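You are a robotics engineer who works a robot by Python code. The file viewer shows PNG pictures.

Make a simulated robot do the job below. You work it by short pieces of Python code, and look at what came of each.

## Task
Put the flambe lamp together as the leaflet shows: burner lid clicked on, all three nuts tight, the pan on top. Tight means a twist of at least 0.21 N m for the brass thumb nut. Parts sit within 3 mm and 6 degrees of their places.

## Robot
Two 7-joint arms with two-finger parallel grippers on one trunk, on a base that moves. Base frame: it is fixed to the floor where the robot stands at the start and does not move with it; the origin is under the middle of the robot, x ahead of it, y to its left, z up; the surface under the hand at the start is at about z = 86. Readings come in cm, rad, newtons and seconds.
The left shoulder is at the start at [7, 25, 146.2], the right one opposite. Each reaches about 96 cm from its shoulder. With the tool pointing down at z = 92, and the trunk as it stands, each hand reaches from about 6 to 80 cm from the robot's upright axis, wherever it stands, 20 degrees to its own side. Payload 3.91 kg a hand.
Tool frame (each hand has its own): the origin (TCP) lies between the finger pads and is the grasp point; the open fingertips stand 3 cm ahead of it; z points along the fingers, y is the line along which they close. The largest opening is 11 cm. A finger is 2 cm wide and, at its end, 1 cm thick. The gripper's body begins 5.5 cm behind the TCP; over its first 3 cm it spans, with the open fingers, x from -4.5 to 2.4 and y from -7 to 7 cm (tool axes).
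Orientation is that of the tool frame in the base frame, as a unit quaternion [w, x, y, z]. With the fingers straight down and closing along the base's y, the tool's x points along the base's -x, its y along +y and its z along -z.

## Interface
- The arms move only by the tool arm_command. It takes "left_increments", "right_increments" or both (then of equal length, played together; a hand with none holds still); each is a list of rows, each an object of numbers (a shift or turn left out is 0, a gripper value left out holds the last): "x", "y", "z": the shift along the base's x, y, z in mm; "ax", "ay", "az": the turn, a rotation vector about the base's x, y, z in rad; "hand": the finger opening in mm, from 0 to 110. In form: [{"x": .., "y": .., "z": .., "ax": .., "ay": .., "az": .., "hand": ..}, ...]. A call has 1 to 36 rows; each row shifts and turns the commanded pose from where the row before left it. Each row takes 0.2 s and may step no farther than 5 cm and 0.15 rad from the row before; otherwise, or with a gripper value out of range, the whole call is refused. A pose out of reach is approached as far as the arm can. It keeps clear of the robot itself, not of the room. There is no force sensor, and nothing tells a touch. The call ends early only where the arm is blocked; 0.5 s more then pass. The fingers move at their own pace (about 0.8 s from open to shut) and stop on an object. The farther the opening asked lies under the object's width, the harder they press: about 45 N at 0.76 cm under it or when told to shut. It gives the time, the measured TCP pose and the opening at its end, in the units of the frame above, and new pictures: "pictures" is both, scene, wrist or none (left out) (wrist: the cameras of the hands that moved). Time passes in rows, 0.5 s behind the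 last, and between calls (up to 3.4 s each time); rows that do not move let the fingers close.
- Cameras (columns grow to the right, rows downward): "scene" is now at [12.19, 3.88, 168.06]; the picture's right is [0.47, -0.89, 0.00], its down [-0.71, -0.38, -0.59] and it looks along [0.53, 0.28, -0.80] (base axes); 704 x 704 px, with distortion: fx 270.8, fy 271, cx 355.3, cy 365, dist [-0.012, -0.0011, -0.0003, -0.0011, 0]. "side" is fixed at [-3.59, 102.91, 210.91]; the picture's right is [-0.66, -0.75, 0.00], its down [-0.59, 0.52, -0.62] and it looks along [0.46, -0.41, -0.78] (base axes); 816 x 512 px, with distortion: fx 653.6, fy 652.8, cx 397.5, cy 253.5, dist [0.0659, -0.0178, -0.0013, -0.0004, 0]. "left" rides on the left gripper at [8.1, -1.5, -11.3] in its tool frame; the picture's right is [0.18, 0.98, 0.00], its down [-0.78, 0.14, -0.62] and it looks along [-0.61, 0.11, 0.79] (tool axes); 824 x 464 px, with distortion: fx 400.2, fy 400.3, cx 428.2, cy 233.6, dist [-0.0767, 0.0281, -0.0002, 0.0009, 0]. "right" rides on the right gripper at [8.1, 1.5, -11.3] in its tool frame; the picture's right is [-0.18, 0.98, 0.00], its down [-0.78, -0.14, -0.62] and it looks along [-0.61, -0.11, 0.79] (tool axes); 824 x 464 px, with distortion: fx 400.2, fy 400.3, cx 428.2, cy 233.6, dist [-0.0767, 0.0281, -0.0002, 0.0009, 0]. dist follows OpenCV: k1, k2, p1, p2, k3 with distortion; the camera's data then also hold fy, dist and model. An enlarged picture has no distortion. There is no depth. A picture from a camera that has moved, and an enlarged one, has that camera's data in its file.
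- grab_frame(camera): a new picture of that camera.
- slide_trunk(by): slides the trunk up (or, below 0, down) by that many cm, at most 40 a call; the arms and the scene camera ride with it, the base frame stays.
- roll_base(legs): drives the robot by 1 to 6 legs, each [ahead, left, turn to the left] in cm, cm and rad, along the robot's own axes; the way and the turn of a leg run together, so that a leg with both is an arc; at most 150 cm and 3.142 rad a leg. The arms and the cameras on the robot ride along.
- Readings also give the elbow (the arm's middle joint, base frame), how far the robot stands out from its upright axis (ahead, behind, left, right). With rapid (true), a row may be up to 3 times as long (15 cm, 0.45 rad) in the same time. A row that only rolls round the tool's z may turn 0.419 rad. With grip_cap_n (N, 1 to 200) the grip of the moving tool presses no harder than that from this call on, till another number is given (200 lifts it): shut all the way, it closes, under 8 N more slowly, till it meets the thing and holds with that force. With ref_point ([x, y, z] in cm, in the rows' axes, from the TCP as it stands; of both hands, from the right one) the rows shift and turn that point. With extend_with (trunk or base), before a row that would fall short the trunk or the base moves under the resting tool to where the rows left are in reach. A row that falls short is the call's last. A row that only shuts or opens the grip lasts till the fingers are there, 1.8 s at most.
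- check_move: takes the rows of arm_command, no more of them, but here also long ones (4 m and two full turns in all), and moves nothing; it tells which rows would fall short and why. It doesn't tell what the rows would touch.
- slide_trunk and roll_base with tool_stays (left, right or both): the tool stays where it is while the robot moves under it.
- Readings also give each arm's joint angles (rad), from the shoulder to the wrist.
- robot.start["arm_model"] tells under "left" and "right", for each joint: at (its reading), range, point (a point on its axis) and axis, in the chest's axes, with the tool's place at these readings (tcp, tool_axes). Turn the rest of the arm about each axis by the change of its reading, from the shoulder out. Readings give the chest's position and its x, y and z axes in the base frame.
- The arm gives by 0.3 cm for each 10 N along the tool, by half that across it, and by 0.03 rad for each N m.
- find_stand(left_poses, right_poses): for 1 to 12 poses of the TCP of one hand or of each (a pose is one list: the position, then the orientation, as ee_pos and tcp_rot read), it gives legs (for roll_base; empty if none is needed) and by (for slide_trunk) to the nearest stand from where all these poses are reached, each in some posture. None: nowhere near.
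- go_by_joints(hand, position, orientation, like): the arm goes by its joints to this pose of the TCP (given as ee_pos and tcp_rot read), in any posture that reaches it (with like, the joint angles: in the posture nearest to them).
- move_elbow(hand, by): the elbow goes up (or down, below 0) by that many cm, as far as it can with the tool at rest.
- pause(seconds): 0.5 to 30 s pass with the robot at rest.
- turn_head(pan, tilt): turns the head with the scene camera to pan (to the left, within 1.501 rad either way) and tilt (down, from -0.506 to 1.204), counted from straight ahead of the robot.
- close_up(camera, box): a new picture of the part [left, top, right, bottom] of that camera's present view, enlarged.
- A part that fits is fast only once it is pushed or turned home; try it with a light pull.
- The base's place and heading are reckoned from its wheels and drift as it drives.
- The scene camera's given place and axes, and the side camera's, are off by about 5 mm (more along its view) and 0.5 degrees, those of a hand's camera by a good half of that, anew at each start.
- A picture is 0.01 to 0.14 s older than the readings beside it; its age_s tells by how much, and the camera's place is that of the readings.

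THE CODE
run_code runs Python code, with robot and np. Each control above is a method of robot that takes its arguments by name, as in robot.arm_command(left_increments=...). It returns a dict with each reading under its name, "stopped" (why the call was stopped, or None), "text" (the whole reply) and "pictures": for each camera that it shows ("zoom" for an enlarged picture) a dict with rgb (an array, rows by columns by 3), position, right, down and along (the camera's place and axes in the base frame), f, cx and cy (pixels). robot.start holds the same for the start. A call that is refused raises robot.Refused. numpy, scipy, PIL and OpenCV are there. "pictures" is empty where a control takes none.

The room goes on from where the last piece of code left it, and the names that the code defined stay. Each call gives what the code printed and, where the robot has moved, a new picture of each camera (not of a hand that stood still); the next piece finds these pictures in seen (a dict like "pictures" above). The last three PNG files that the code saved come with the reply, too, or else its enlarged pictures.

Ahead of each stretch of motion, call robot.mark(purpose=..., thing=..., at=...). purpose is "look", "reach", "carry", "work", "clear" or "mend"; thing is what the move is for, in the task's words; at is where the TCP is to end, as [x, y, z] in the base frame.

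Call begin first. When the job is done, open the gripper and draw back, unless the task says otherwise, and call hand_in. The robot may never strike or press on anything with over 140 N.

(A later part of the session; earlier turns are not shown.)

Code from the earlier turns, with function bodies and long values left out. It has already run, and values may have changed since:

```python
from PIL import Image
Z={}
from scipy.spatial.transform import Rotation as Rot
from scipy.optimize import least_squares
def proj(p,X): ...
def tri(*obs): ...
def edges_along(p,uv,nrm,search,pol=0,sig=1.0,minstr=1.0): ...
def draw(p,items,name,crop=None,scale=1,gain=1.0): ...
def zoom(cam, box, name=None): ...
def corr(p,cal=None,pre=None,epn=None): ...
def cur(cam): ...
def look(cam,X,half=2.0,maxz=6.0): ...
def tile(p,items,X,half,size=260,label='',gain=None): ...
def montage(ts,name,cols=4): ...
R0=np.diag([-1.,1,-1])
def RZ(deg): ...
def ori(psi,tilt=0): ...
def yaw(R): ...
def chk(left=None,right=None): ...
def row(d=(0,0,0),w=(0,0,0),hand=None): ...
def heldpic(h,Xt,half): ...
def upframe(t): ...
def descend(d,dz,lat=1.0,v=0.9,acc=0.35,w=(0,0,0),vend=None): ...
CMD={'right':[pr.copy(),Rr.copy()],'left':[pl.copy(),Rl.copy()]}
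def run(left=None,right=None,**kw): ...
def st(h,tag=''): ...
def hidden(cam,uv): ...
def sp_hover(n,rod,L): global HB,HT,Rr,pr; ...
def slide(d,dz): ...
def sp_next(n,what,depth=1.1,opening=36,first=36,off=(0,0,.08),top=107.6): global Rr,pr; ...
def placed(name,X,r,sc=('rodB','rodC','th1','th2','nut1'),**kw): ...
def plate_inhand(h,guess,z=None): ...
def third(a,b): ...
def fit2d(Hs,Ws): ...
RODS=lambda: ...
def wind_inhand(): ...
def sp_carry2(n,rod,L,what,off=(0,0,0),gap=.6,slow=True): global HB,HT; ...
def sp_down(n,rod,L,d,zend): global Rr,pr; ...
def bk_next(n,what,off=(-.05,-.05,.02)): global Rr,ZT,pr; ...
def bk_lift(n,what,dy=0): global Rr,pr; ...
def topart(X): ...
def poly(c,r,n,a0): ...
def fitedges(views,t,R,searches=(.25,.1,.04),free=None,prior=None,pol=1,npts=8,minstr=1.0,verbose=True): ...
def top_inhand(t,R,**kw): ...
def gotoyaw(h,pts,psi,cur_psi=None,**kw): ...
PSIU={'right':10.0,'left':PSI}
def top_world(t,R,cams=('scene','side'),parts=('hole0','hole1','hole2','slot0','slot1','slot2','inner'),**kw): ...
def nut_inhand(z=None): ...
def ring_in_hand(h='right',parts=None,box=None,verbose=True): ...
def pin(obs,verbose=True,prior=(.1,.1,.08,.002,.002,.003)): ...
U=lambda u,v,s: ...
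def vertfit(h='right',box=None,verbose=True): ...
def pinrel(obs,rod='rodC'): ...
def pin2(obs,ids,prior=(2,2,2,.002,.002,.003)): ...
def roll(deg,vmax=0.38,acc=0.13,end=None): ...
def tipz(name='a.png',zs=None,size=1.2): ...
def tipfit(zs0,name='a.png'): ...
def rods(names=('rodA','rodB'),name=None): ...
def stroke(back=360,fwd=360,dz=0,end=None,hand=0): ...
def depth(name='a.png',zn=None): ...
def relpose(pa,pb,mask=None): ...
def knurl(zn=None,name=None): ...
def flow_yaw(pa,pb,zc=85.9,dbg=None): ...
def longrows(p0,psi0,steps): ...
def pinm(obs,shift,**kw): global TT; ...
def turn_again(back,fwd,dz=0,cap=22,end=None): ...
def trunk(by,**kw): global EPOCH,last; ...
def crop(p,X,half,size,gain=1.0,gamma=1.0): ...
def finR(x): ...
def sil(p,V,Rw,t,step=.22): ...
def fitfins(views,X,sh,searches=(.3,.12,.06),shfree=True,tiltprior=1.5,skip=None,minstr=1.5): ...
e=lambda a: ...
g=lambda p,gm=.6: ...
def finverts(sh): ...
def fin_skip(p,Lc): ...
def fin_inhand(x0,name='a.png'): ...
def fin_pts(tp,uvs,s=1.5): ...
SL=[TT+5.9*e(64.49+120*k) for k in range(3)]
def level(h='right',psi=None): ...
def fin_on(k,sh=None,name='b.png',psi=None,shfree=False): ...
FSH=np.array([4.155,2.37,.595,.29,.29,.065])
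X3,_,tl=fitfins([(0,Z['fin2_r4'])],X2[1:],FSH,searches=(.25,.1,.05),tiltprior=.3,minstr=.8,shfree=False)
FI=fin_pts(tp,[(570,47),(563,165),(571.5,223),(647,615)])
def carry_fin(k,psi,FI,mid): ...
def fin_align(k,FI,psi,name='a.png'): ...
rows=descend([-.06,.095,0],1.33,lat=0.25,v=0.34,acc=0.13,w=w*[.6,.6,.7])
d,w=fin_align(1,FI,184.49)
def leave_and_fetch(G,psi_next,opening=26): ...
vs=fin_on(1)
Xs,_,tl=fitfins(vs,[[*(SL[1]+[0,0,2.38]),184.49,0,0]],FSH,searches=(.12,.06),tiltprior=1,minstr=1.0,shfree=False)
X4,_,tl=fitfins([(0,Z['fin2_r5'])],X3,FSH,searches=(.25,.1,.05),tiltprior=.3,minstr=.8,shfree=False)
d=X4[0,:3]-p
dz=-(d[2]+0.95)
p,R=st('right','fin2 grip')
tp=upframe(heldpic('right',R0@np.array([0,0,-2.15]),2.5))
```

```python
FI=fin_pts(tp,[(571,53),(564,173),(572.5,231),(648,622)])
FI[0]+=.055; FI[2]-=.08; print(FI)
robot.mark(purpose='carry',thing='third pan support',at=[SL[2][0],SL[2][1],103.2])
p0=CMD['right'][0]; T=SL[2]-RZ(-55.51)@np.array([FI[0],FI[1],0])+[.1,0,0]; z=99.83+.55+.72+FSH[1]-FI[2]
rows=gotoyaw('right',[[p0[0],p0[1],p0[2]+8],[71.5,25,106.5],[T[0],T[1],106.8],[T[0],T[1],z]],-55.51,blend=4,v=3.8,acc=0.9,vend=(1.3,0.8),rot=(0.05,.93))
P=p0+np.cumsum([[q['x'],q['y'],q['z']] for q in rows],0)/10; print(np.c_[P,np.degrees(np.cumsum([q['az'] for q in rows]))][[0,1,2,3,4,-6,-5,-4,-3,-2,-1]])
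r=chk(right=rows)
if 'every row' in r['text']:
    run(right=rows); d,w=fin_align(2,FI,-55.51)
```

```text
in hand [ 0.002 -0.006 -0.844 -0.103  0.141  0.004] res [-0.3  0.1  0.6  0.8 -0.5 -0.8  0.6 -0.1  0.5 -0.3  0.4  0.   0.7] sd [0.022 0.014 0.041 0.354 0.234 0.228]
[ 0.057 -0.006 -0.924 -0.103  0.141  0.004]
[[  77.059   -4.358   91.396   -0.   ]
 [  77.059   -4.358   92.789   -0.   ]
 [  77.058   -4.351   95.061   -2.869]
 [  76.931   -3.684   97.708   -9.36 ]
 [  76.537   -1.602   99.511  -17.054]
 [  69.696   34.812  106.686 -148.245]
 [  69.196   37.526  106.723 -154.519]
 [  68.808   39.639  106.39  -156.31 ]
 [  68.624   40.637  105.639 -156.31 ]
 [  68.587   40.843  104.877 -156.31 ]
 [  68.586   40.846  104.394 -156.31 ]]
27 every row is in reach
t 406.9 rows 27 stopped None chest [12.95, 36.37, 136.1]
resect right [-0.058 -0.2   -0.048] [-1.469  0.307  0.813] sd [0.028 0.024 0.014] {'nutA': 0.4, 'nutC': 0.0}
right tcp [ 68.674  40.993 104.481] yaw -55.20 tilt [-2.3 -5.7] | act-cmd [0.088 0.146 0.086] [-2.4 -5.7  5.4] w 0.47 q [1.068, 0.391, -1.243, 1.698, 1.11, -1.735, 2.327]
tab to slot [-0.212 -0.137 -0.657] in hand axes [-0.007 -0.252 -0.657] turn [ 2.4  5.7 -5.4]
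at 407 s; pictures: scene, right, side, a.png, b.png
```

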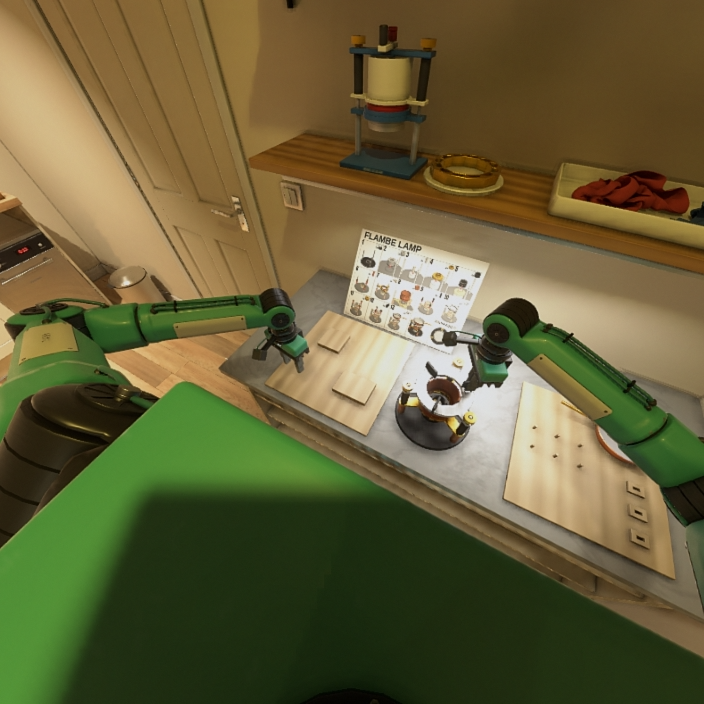

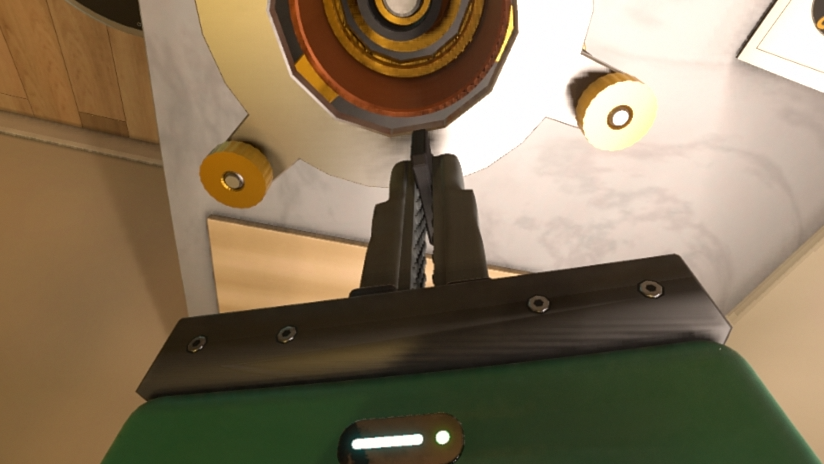

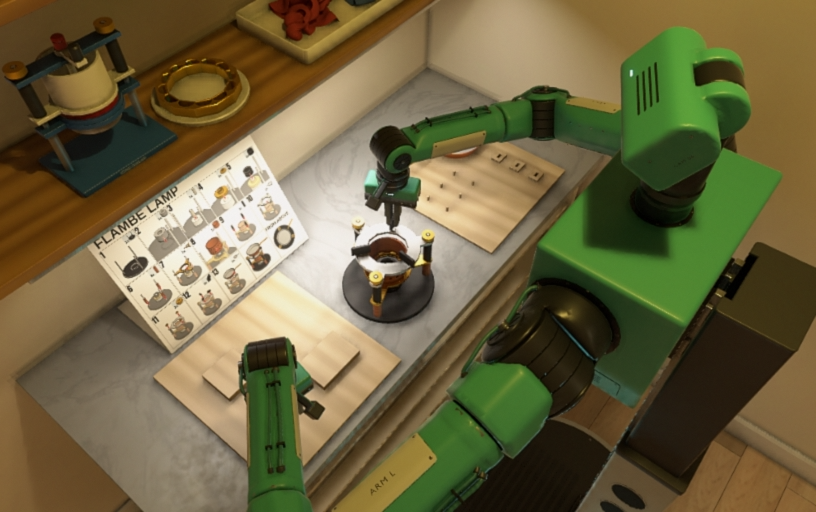

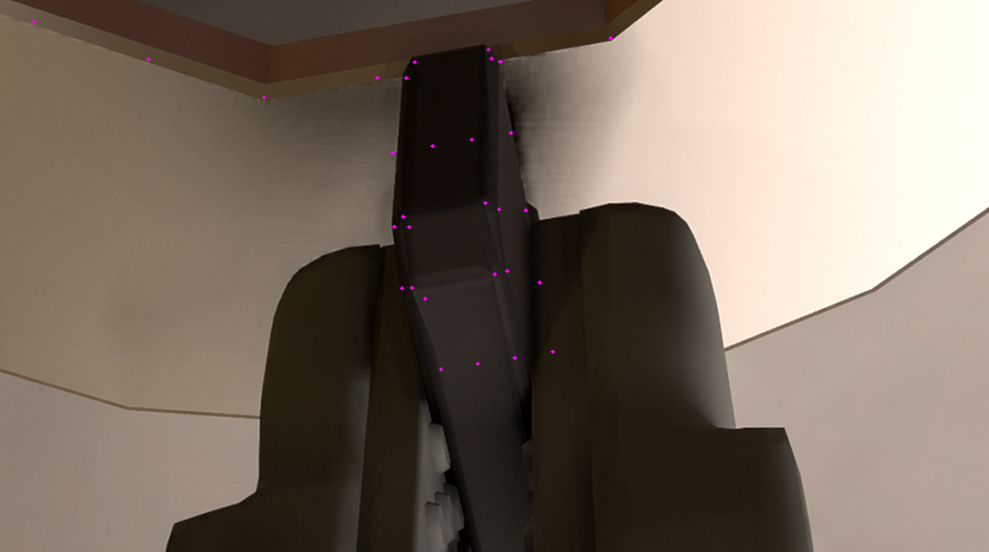

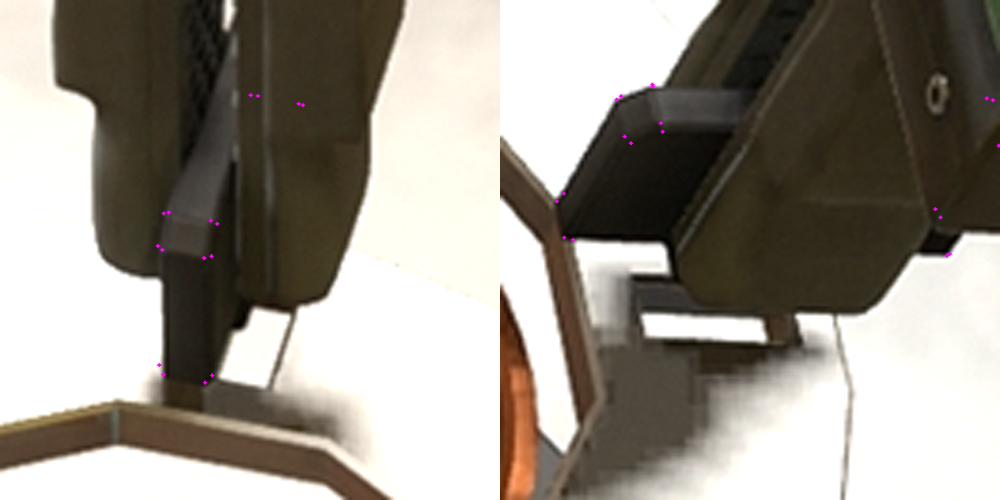

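```python
rows=descend([-.19,-.135,0],1.5,lat=0.32,v=0.34,acc=0.1,w=w*[.6,.6,.7])
print([(round(q['x'],2),round(q['y'],2),round(q['z'],2)) for q in rows])
run(right=rows); PSIU['right']=yaw(CMD['right'][1])
d,w=fin_align(2,FI,-55.51)
```

```text
[(-0.98, -0.7, -0.98), (-0.9, -0.64, -1.94), (-0.01, -0.01, -2.91), (0.0, 0.0, -3.34), (0.0, 0.0, -2.91), (0.0, 0.0, -1.94), (0.0, 0.0, -0.98)]
t 408.6 rows 7 stopped None chest [12.94, 36.4, 136.11]
resect right [ 0.004 -0.011  0.119] [ 0.021 -0.017 -0.463] sd [0.027 0.022 0.013] {'nutA': 0.2, 'nutC': 0.3}
right tcp [ 68.454  40.808 103.191] yaw -55.50 tilt [ 0.9 -2. ] | act-cmd [0.058 0.097 0.297] [-0.5 -5.4  4. ] w 0.47 q [1.045, 0.396, -1.246, 1.695, 1.096, -1.716, 2.325]
tab to slot [0.024 0.035 0.633] in hand axes [-0.015  0.039  0.633] turn [-0.9  2.  -0.2]
at 409 s; pictures: scene, right, side, a.png, b.png
```

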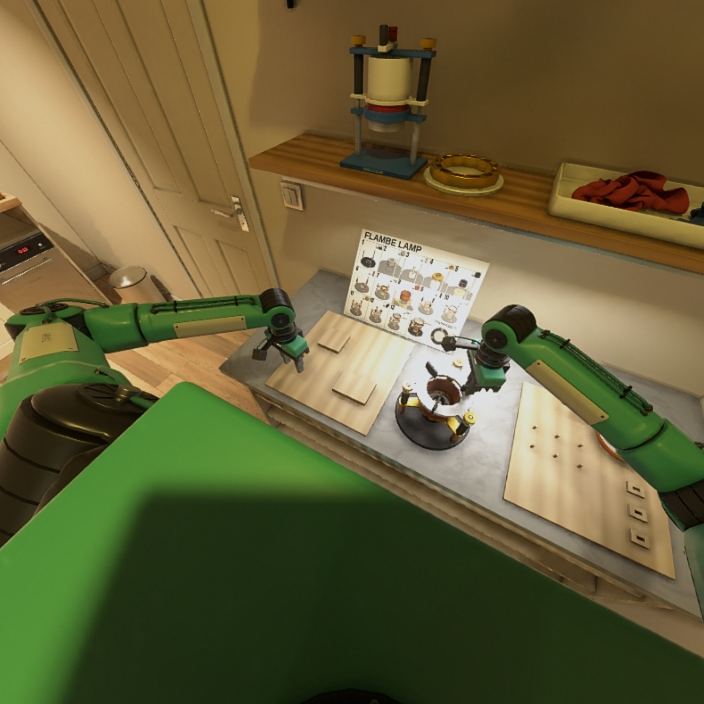

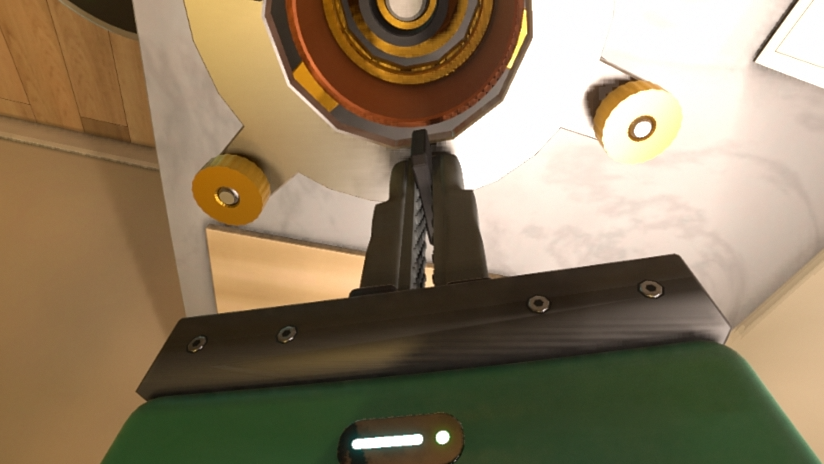

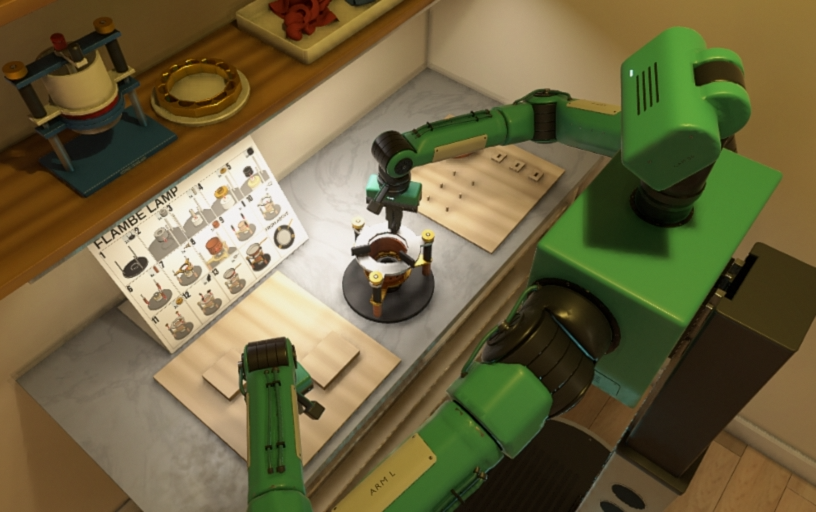

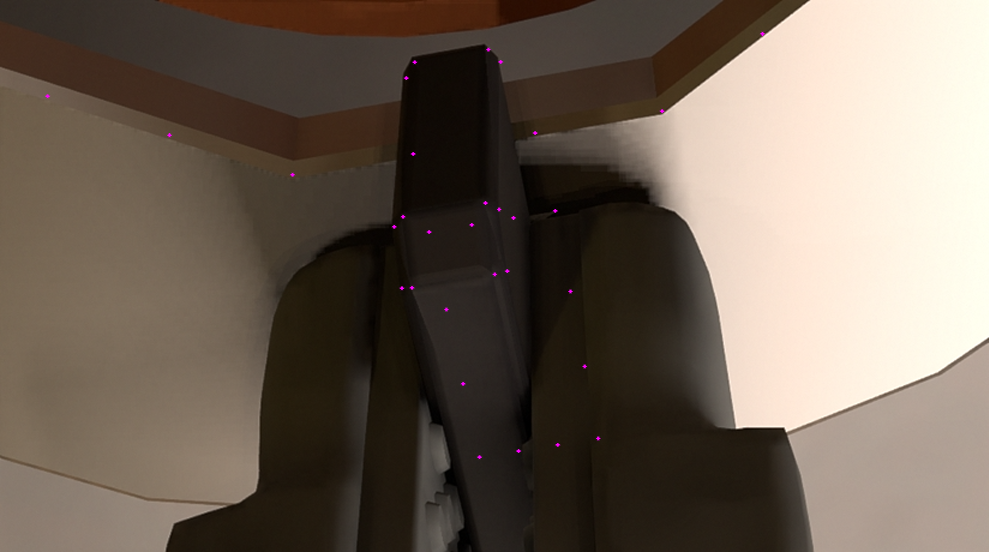

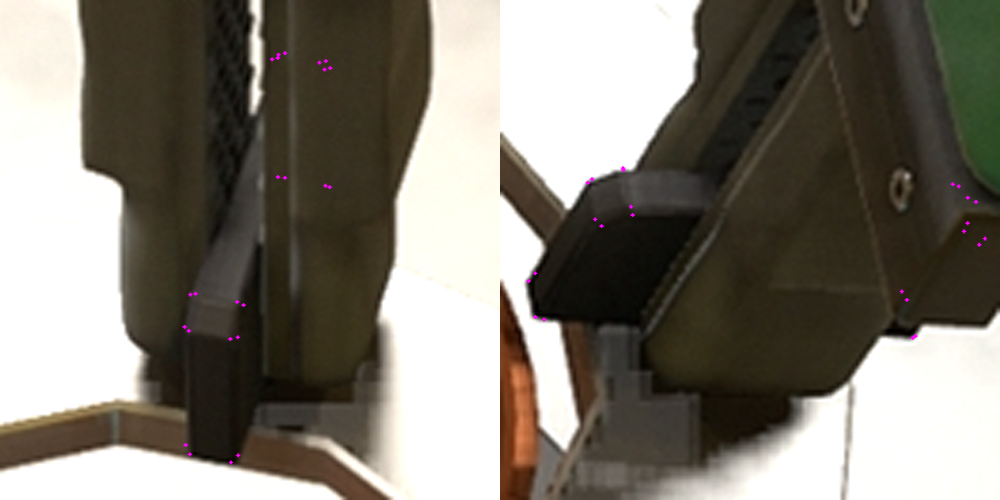

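```python
ims=[]
for k in('pan_side','hnd_side'): ims.append(Z[k]['rgb'])
Image.fromarray(np.vstack(ims)).resize((1224,1536),Image.LANCZOS).save('a.png')
Image.fromarray(np.hstack([Z['pan_lo']['rgb'],Z['hnd_lo']['rgb']])).save('b.png')
Image.fromarray(np.vstack([np.hstack([Z['pan_r1']['rgb'],Z['pan_r3']['rgb']]),np.hstack([Z['pan_r4']['rgb'],Z['pan_r7']['rgb']])])).save('c.png')
```

```text
at 409 s; pictures: a.png, b.png, c.png
```

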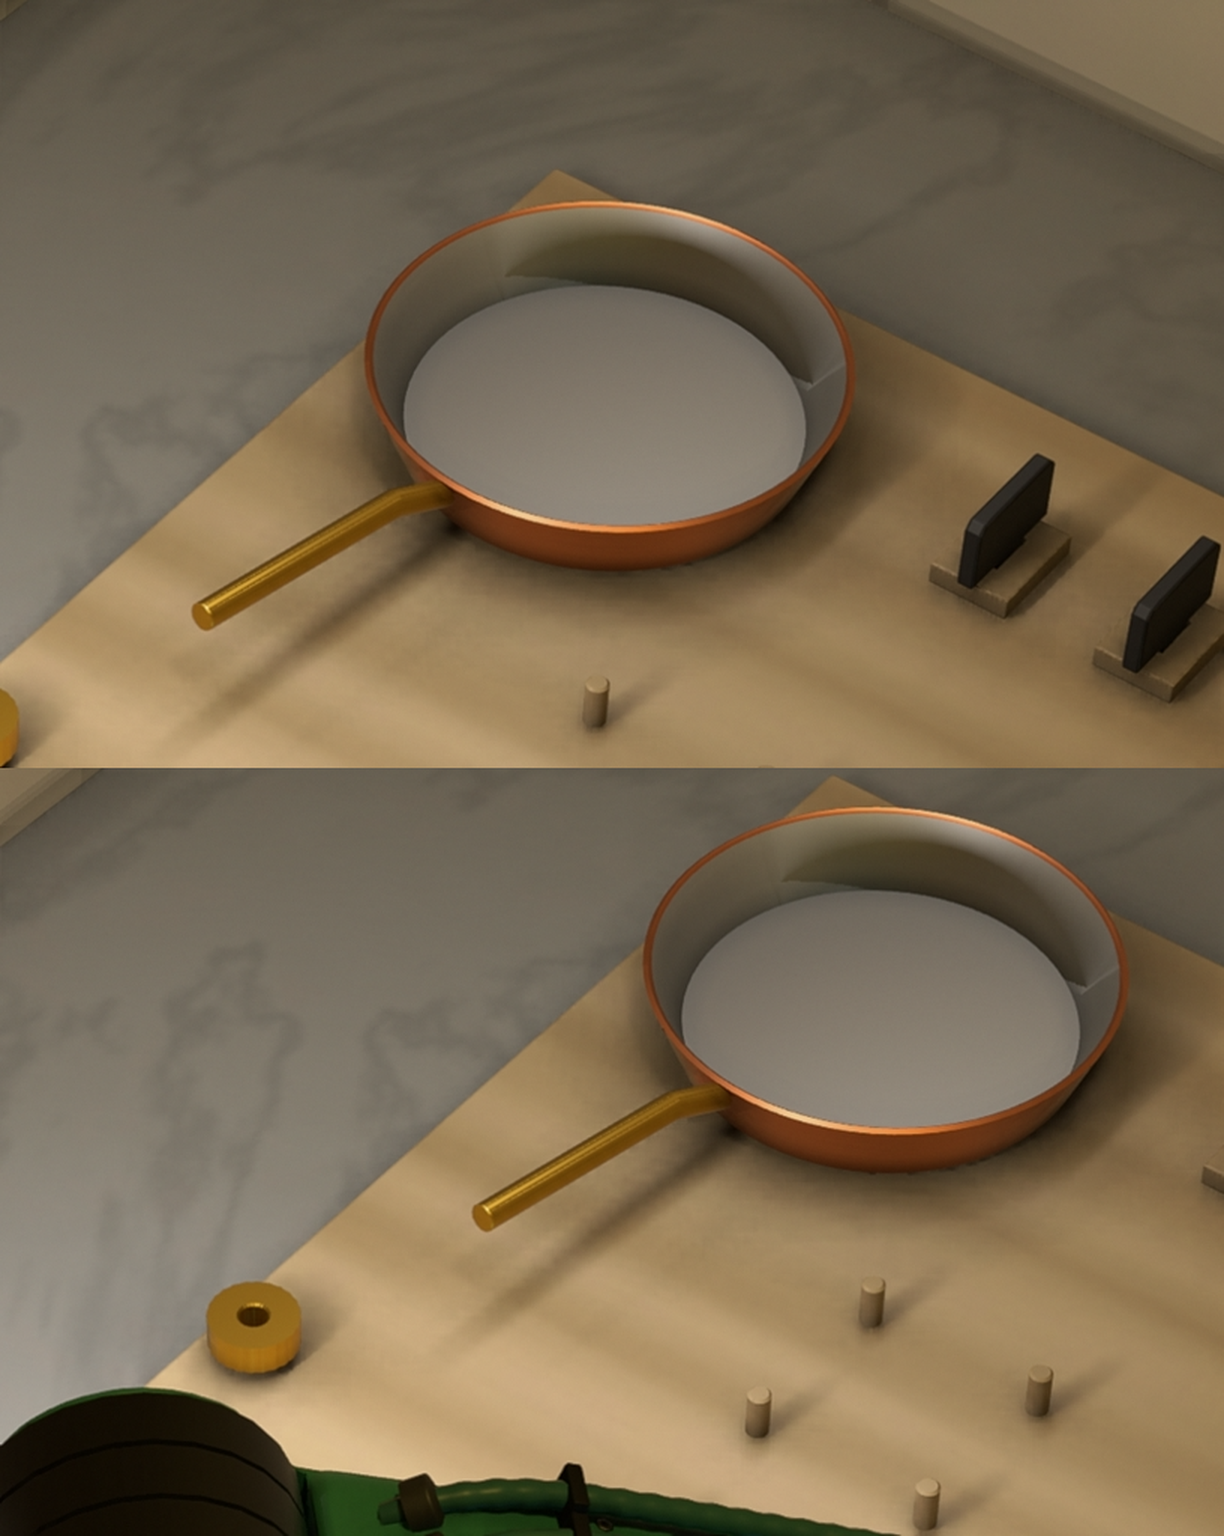

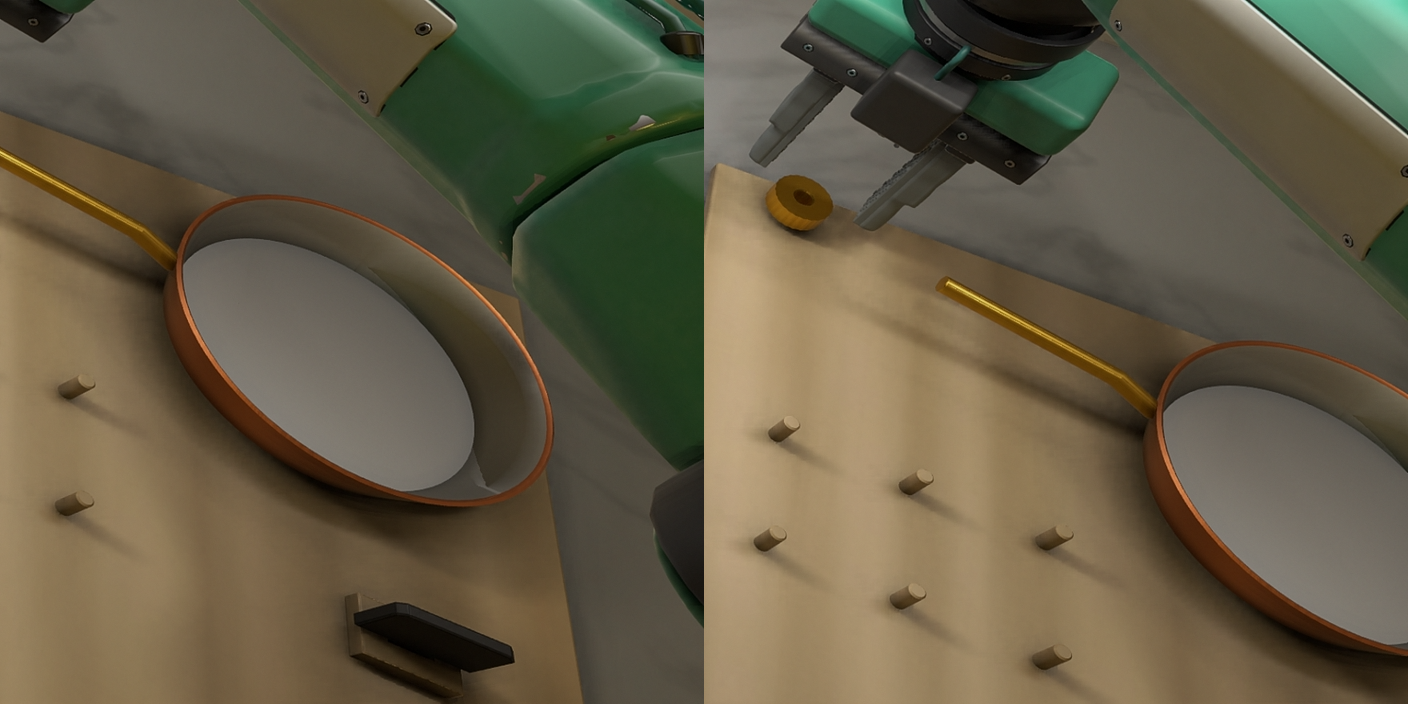

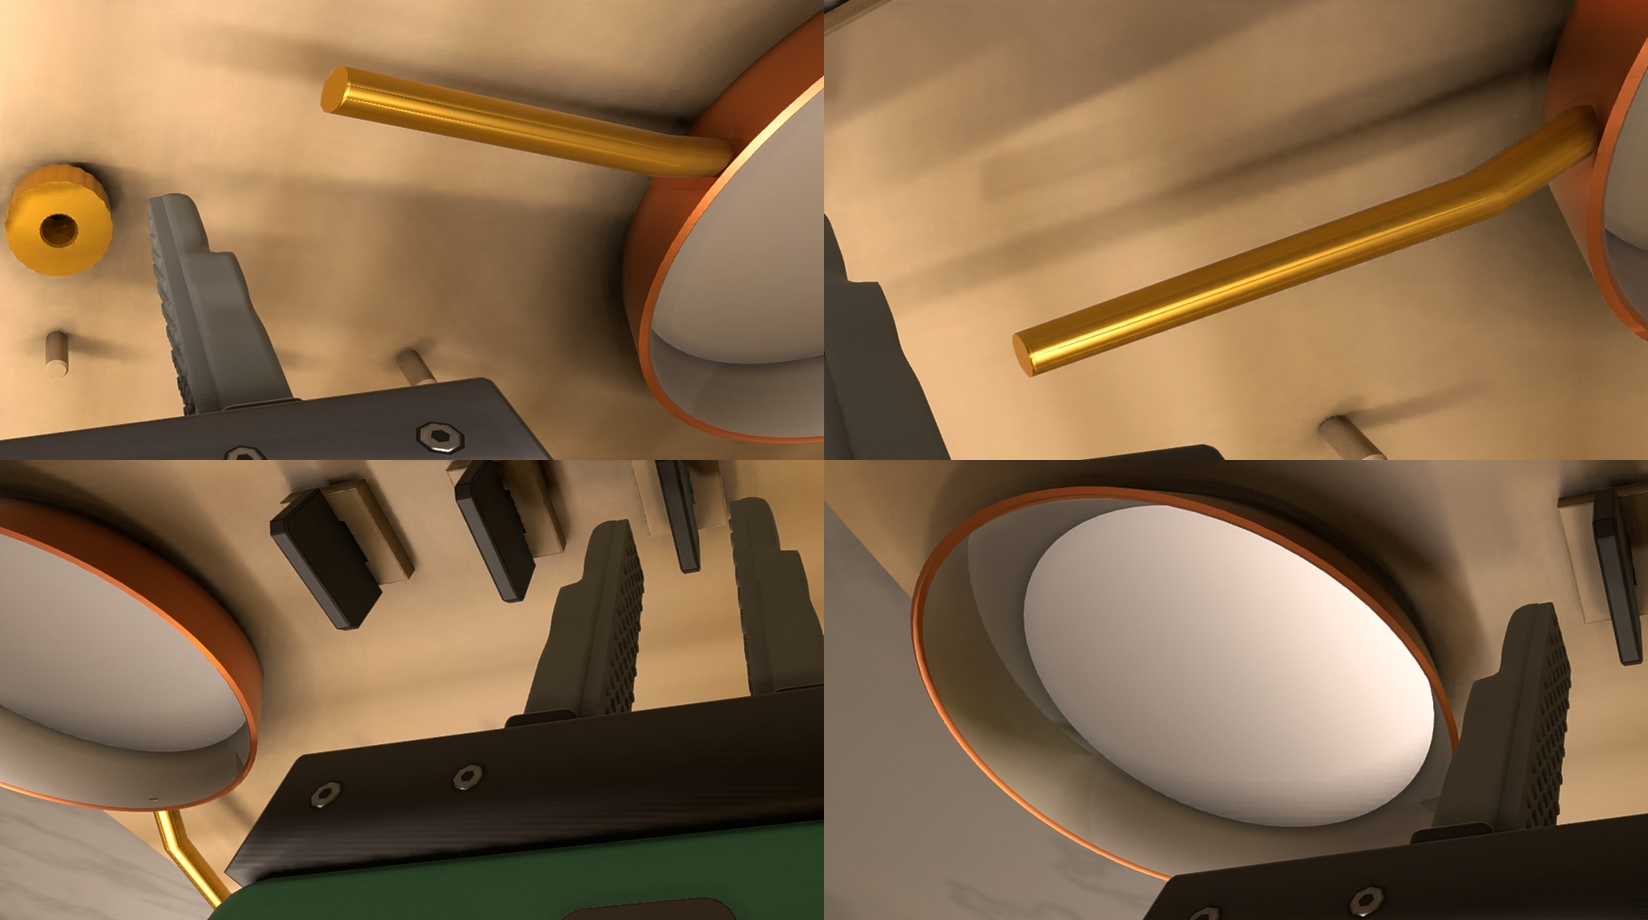

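```python
S15=lambda u,v:U(u,v,1.5)
print('tip',tri((Z['hnd_side'],S15(484,1217-768)),(Z['hnd_lo'],(942-704,286)),(Z['pan_r1'],(334,90)),(Z['pan_r3'],(1023-824,355))))
print('bend',tri((Z['hnd_side'],S15(672,1105-768)),(Z['hnd_lo'],(1120-704,378)),(Z['pan_r3'],(1487-824,191))))
print('root',tri((Z['hnd_side'],S15(724,1099-768)),(Z['hnd_lo'],(1153-704,409)),(Z['pan_r3'],(1582-824,128)),(Z['pan_r1'],(722,157))))
def fit3d(views,c,r,searches=(.3,.12,.06),pol=0,tilt=False,fixr=False,n=120,minstr=1.0,prior=None,verbose=True):
    """views: (picture, arcs or None); a circle in space"""
    x=np.r_[c,r,0,0] if len(c)==3 else np.r_[c[:3],r,c[3:5]]; x0=x.copy()
    def pts(x,th): return np.c_[x[3]*np.cos(th),x[3]*np.sin(th),0*th]@Rot.from_rotvec([x[4],x[5],0]).as_matrix().T+x[:3]
    for sr in searches:
        data=[]
        for p_,arc in views:
            d=p_['position']-x[:3]; a0=np.arctan2(d[1],d[0])
            th=np.linspace(0,2*np.pi,n,endpoint=False) if arc is None else a0+np.concatenate([np.radians(np.linspace(a,b,max(6,int(n*(b-a)/360)))) for a,b in arc])
            uv=proj(p_,pts(x,th)); t=proj(p_,pts(x,th+1e-3))-uv; t/=np.linalg.norm(t,axis=1)[:,None]; nr=np.c_[t[:,1],-t[:,0]]; nr*=np.sign(((uv-proj(p_,x[:3]))*nr).sum(1))[:,None]
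            s=p_['f']/np.linalg.norm(d); E,idx=edges_along(p_,uv,nr,max(2.0,sr*s),pol,minstr=minstr)
            if len(E): data.append((p_,th[idx],nr[idx],E,s))
        def res(x):
            out=[((proj(p_,pts(x,th))-E)*nr).sum(1)/max(.4,.015*s) for p_,th,nr,E,s in data]
            return np.concatenate(out+[(x[4:]-x0[4:])/(.05 if tilt else 1e-5),[(x[3]-r)/(1e-4 if fixr else 1)]]+([(x[:3]-x0[:3])/np.array(prior)] if prior is not None else []))
        for fs in((6,2) if sr>.15 else (1.5,)): x=least_squares(res,x,loss='cauchy',f_scale=fs,x_scale=[.1]*4+[.01]*2).x
    rr=res(x); k=0; tl=[]; info=[]
    for p_,th,nr,E,s in data:
        q=rr[k:k+len(E)]; k+=len(E); ok=abs(q)<3; info.append('%d/%d %.2f'%(ok.sum(),len(q),np.sqrt(np.mean(q[ok]**2)) if ok.any() else 9)); tl.append(tile(p_,[dict(E=E[ok],uv=proj(p_,x[:3])[0])],x[:3],r*1.15,450))
    if verbose: print('circle',x[:4],'tilt(deg)',np.degrees(x[4:]),info)
    return x,tl
xf,tl1=fit3d([(Z['pan_side'],[(75,285)]),(Z['pan_scene'],[(85,275)]),(Z['pan_lo'],[(85,275)]),(Z['pan_r7'],[(75,280)])],[89.1,.44,87.0],6.3,searches=(.5,.3,.12,.06),pol=-1)
xr,tl2=fit3d([(Z['pan_side'],[(85,275)]),(Z['pan_scene'],[(85,275)]),(Z['pan_lo'],[(85,275)]),(Z['pan_r7'],[(85,275)])],[xf[0],xf[1],89.65],7.55,searches=(.3,.15,.06))
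montage(tl1+tl2,'a.png',4)
```

```text
tip (array([88.37 , 17.812, 90.545]), [0.03, 0.05, 0.0, 0.04])
bend (array([88.819,  9.747, 89.87 ]), [0.08, 0.13, 0.05])
root (array([88.874,  7.626, 88.901]), [0.17, 0.11, 0.05, 0.11])
circle [89.226  0.391 87.313  6.201] tilt(deg) [-0.  0.] ['70/70 0.43', '63/63 0.46', '63/63 1.42', '65/68 1.56']
circle [89.204  0.412 89.638  7.495] tilt(deg) [-0.  0.] ['63/63 0.68', '63/63 0.93', '62/63 1.63', '41/41 1.52']
at 409 s; pictures: a.png
```

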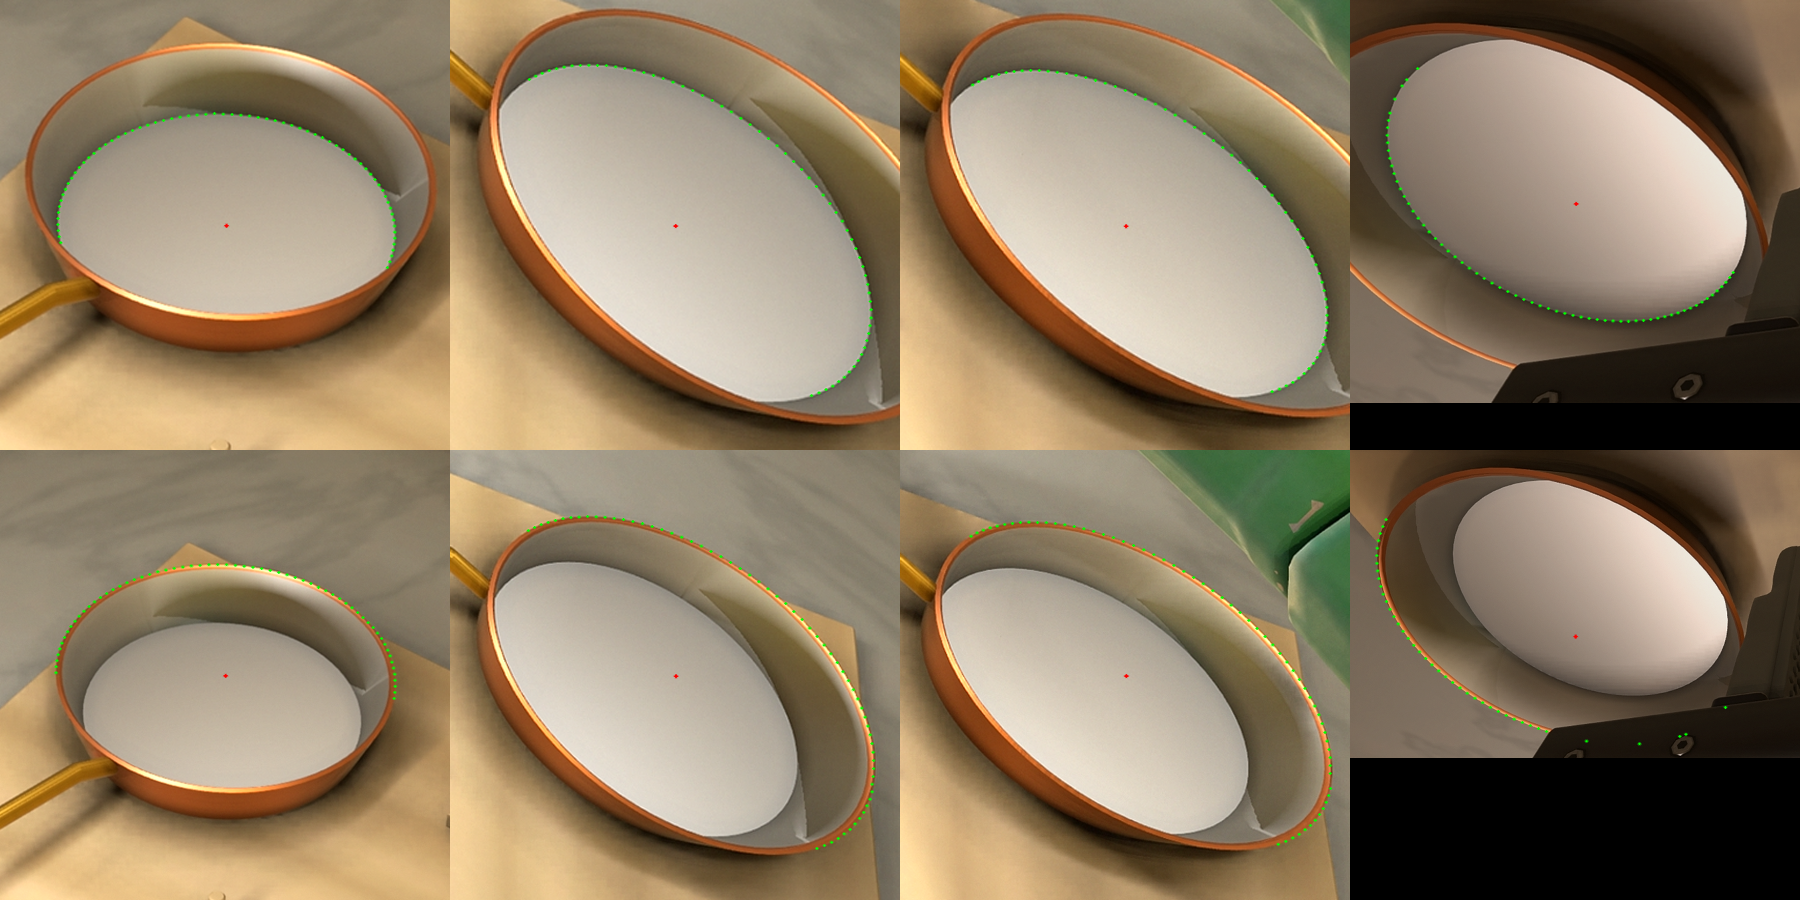

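```python
PC=np.array([89.21,0.40,86.73])
xi,tl1=fit3d([(Z['pan_side'],[(95,265)]),(Z['pan_scene'],[(95,265)]),(Z['pan_r7'],[(85,200)])],[PC[0],PC[1],89.6],7.22,searches=(.08,.05),prior=[.01,.01,.02])
xb,tl2=fit3d([(Z['pan_side'],[(-25,35)]),(Z['pan_scene'],[(-25,25)]),(Z['pan_r1'],[(-45,-15)])],[PC[0],PC[1],86.75],6.3,searches=(.3,.15,.08),prior=[.01,.01,.3],minstr=.4)
prof=lambda a:np.array([[PC[0]+r_*np.cos(a),PC[1]+r_*np.sin(a),z_] for r_,z_ in[(7.5,89.64),(7.1,88.7),(6.7,87.7),(6.3,86.73)]])
pp=Z['pan_r3']; d_=pp['position']-PC; a0=np.arctan2(d_[1],d_[0])
im=draw(pp,[(PC+[0,0,h_],r_) for r_,h_ in[(7.5,2.91),(6.3,0)]],None,scale=1.2,gain=1.4)
im2=draw(Z['pan_r1'],[(PC+[0,0,h_],r_) for r_,h_ in[(7.5,2.91),(6.3,0),(6.2,.58)]],None,scale=1.2,gain=1.4)
Image.fromarray(np.vstack([im,im2])).save('a.png'); montage(tl1+tl2,'b.png',3)
LEAN=23.0
def rimpose(C,a,side=-1,lean=None,deep=2.05):
    """C: centre of the pan's underside; a: azimuth of the grip"""
    lean=LEAN if lean is None else lean
    R_=Rot.from_rotvec(e(a+90)*np.radians(lean)).as_matrix()@ori(a+90*side); zt=R_[:,2]
    top=C+7.36*e(a)+[0,0,2.91]; return top+zt*(deep-3.0),R_
def posrows(p0,Ra,poses):
    out=[];p,Rr=np.array(p0,float),Ra
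    for q,Rq in poses:
        w=Rot.from_matrix(Rq@Rr.T).as_rotvec(); out.append(row(q-p,w)); p,Rr=q,Rq
    return out
LC=np.array([65.125,45.69,102.23]); TURN=-55.55-92.76
def trial(a,side):
    g,Rg=rimpose(PC,a,side); psi=a+90*side; p0,Rc=CMD['right']; s0=PSIU['right']
    poses=[(p0+[0,0,4.5],Rc)]+[(p0+(g+[0,0,10]-p0)*u+[0,0,4.5*(1-u)],ori(s0+(psi-s0)*u)) for u in(.33,.66,.95)]+[(g-Rg[:,2]*5,Rg),(g,Rg)]
    for C_,u in(([88,1,92],0),([80,9,96],.3),([72,18,100],.6),([67,26,103.5],.85),(LC+[0,0,1.2],1),(LC,1)): poses.append(rimpose(np.array(C_,float),a+TURN*u,side))
    poses.append((poses[-1][0]-poses[-1][1][:,2]*5,poses[-1][1]))
    print(a,side,'z',Rg[:,2].round(2),end=' '); chk(right=posrows(p0,Rc,poses))
for a,side in((115,-1),(125,-1),(135,-1),(110,1),(225,-1),(240,-1),(255,-1),(270,-1)): trial(a,side)
```

```text
circle [89.231  0.396 89.58   7.236] tilt(deg) [-0.  0.] ['56/56 0.29', '43/56 0.36', '33/37 1.75']
circle [89.243  0.396 87.01   6.442] tilt(deg) [0. 0.] ['18/20 1.05', '16/16 0.81', '3/3 0.51']
115 -1 z [ 0.17 -0.35 -0.92] 13 every row is in reach
125 -1 z [ 0.22 -0.32 -0.92] 13 every row is in reach
135 -1 z [ 0.28 -0.28 -0.92] 13 every row is in reach
110 1 z [ 0.13 -0.37 -0.92] 13 every row is in reach
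225 -1 z [ 0.28  0.28 -0.92] 13 every row is in reach
240 -1 z [ 0.2   0.34 -0.92] 13 every row is in reach
255 -1 z [ 0.1   0.38 -0.92] 13 every row is in reach
270 -1 z [ 0.    0.39 -0.92] 13 right hand would fall short: row 5, 6, 7 (row 5: joint 7 at its end (1 is at the shoulder); short by 3.3 cm and 0.192 rad; another posture of the arm reaches the last pose; with extend_with the robot looks for a place from which the rows are in reach)
at 409 s; pictures: scene, side, a.png, b.png
```

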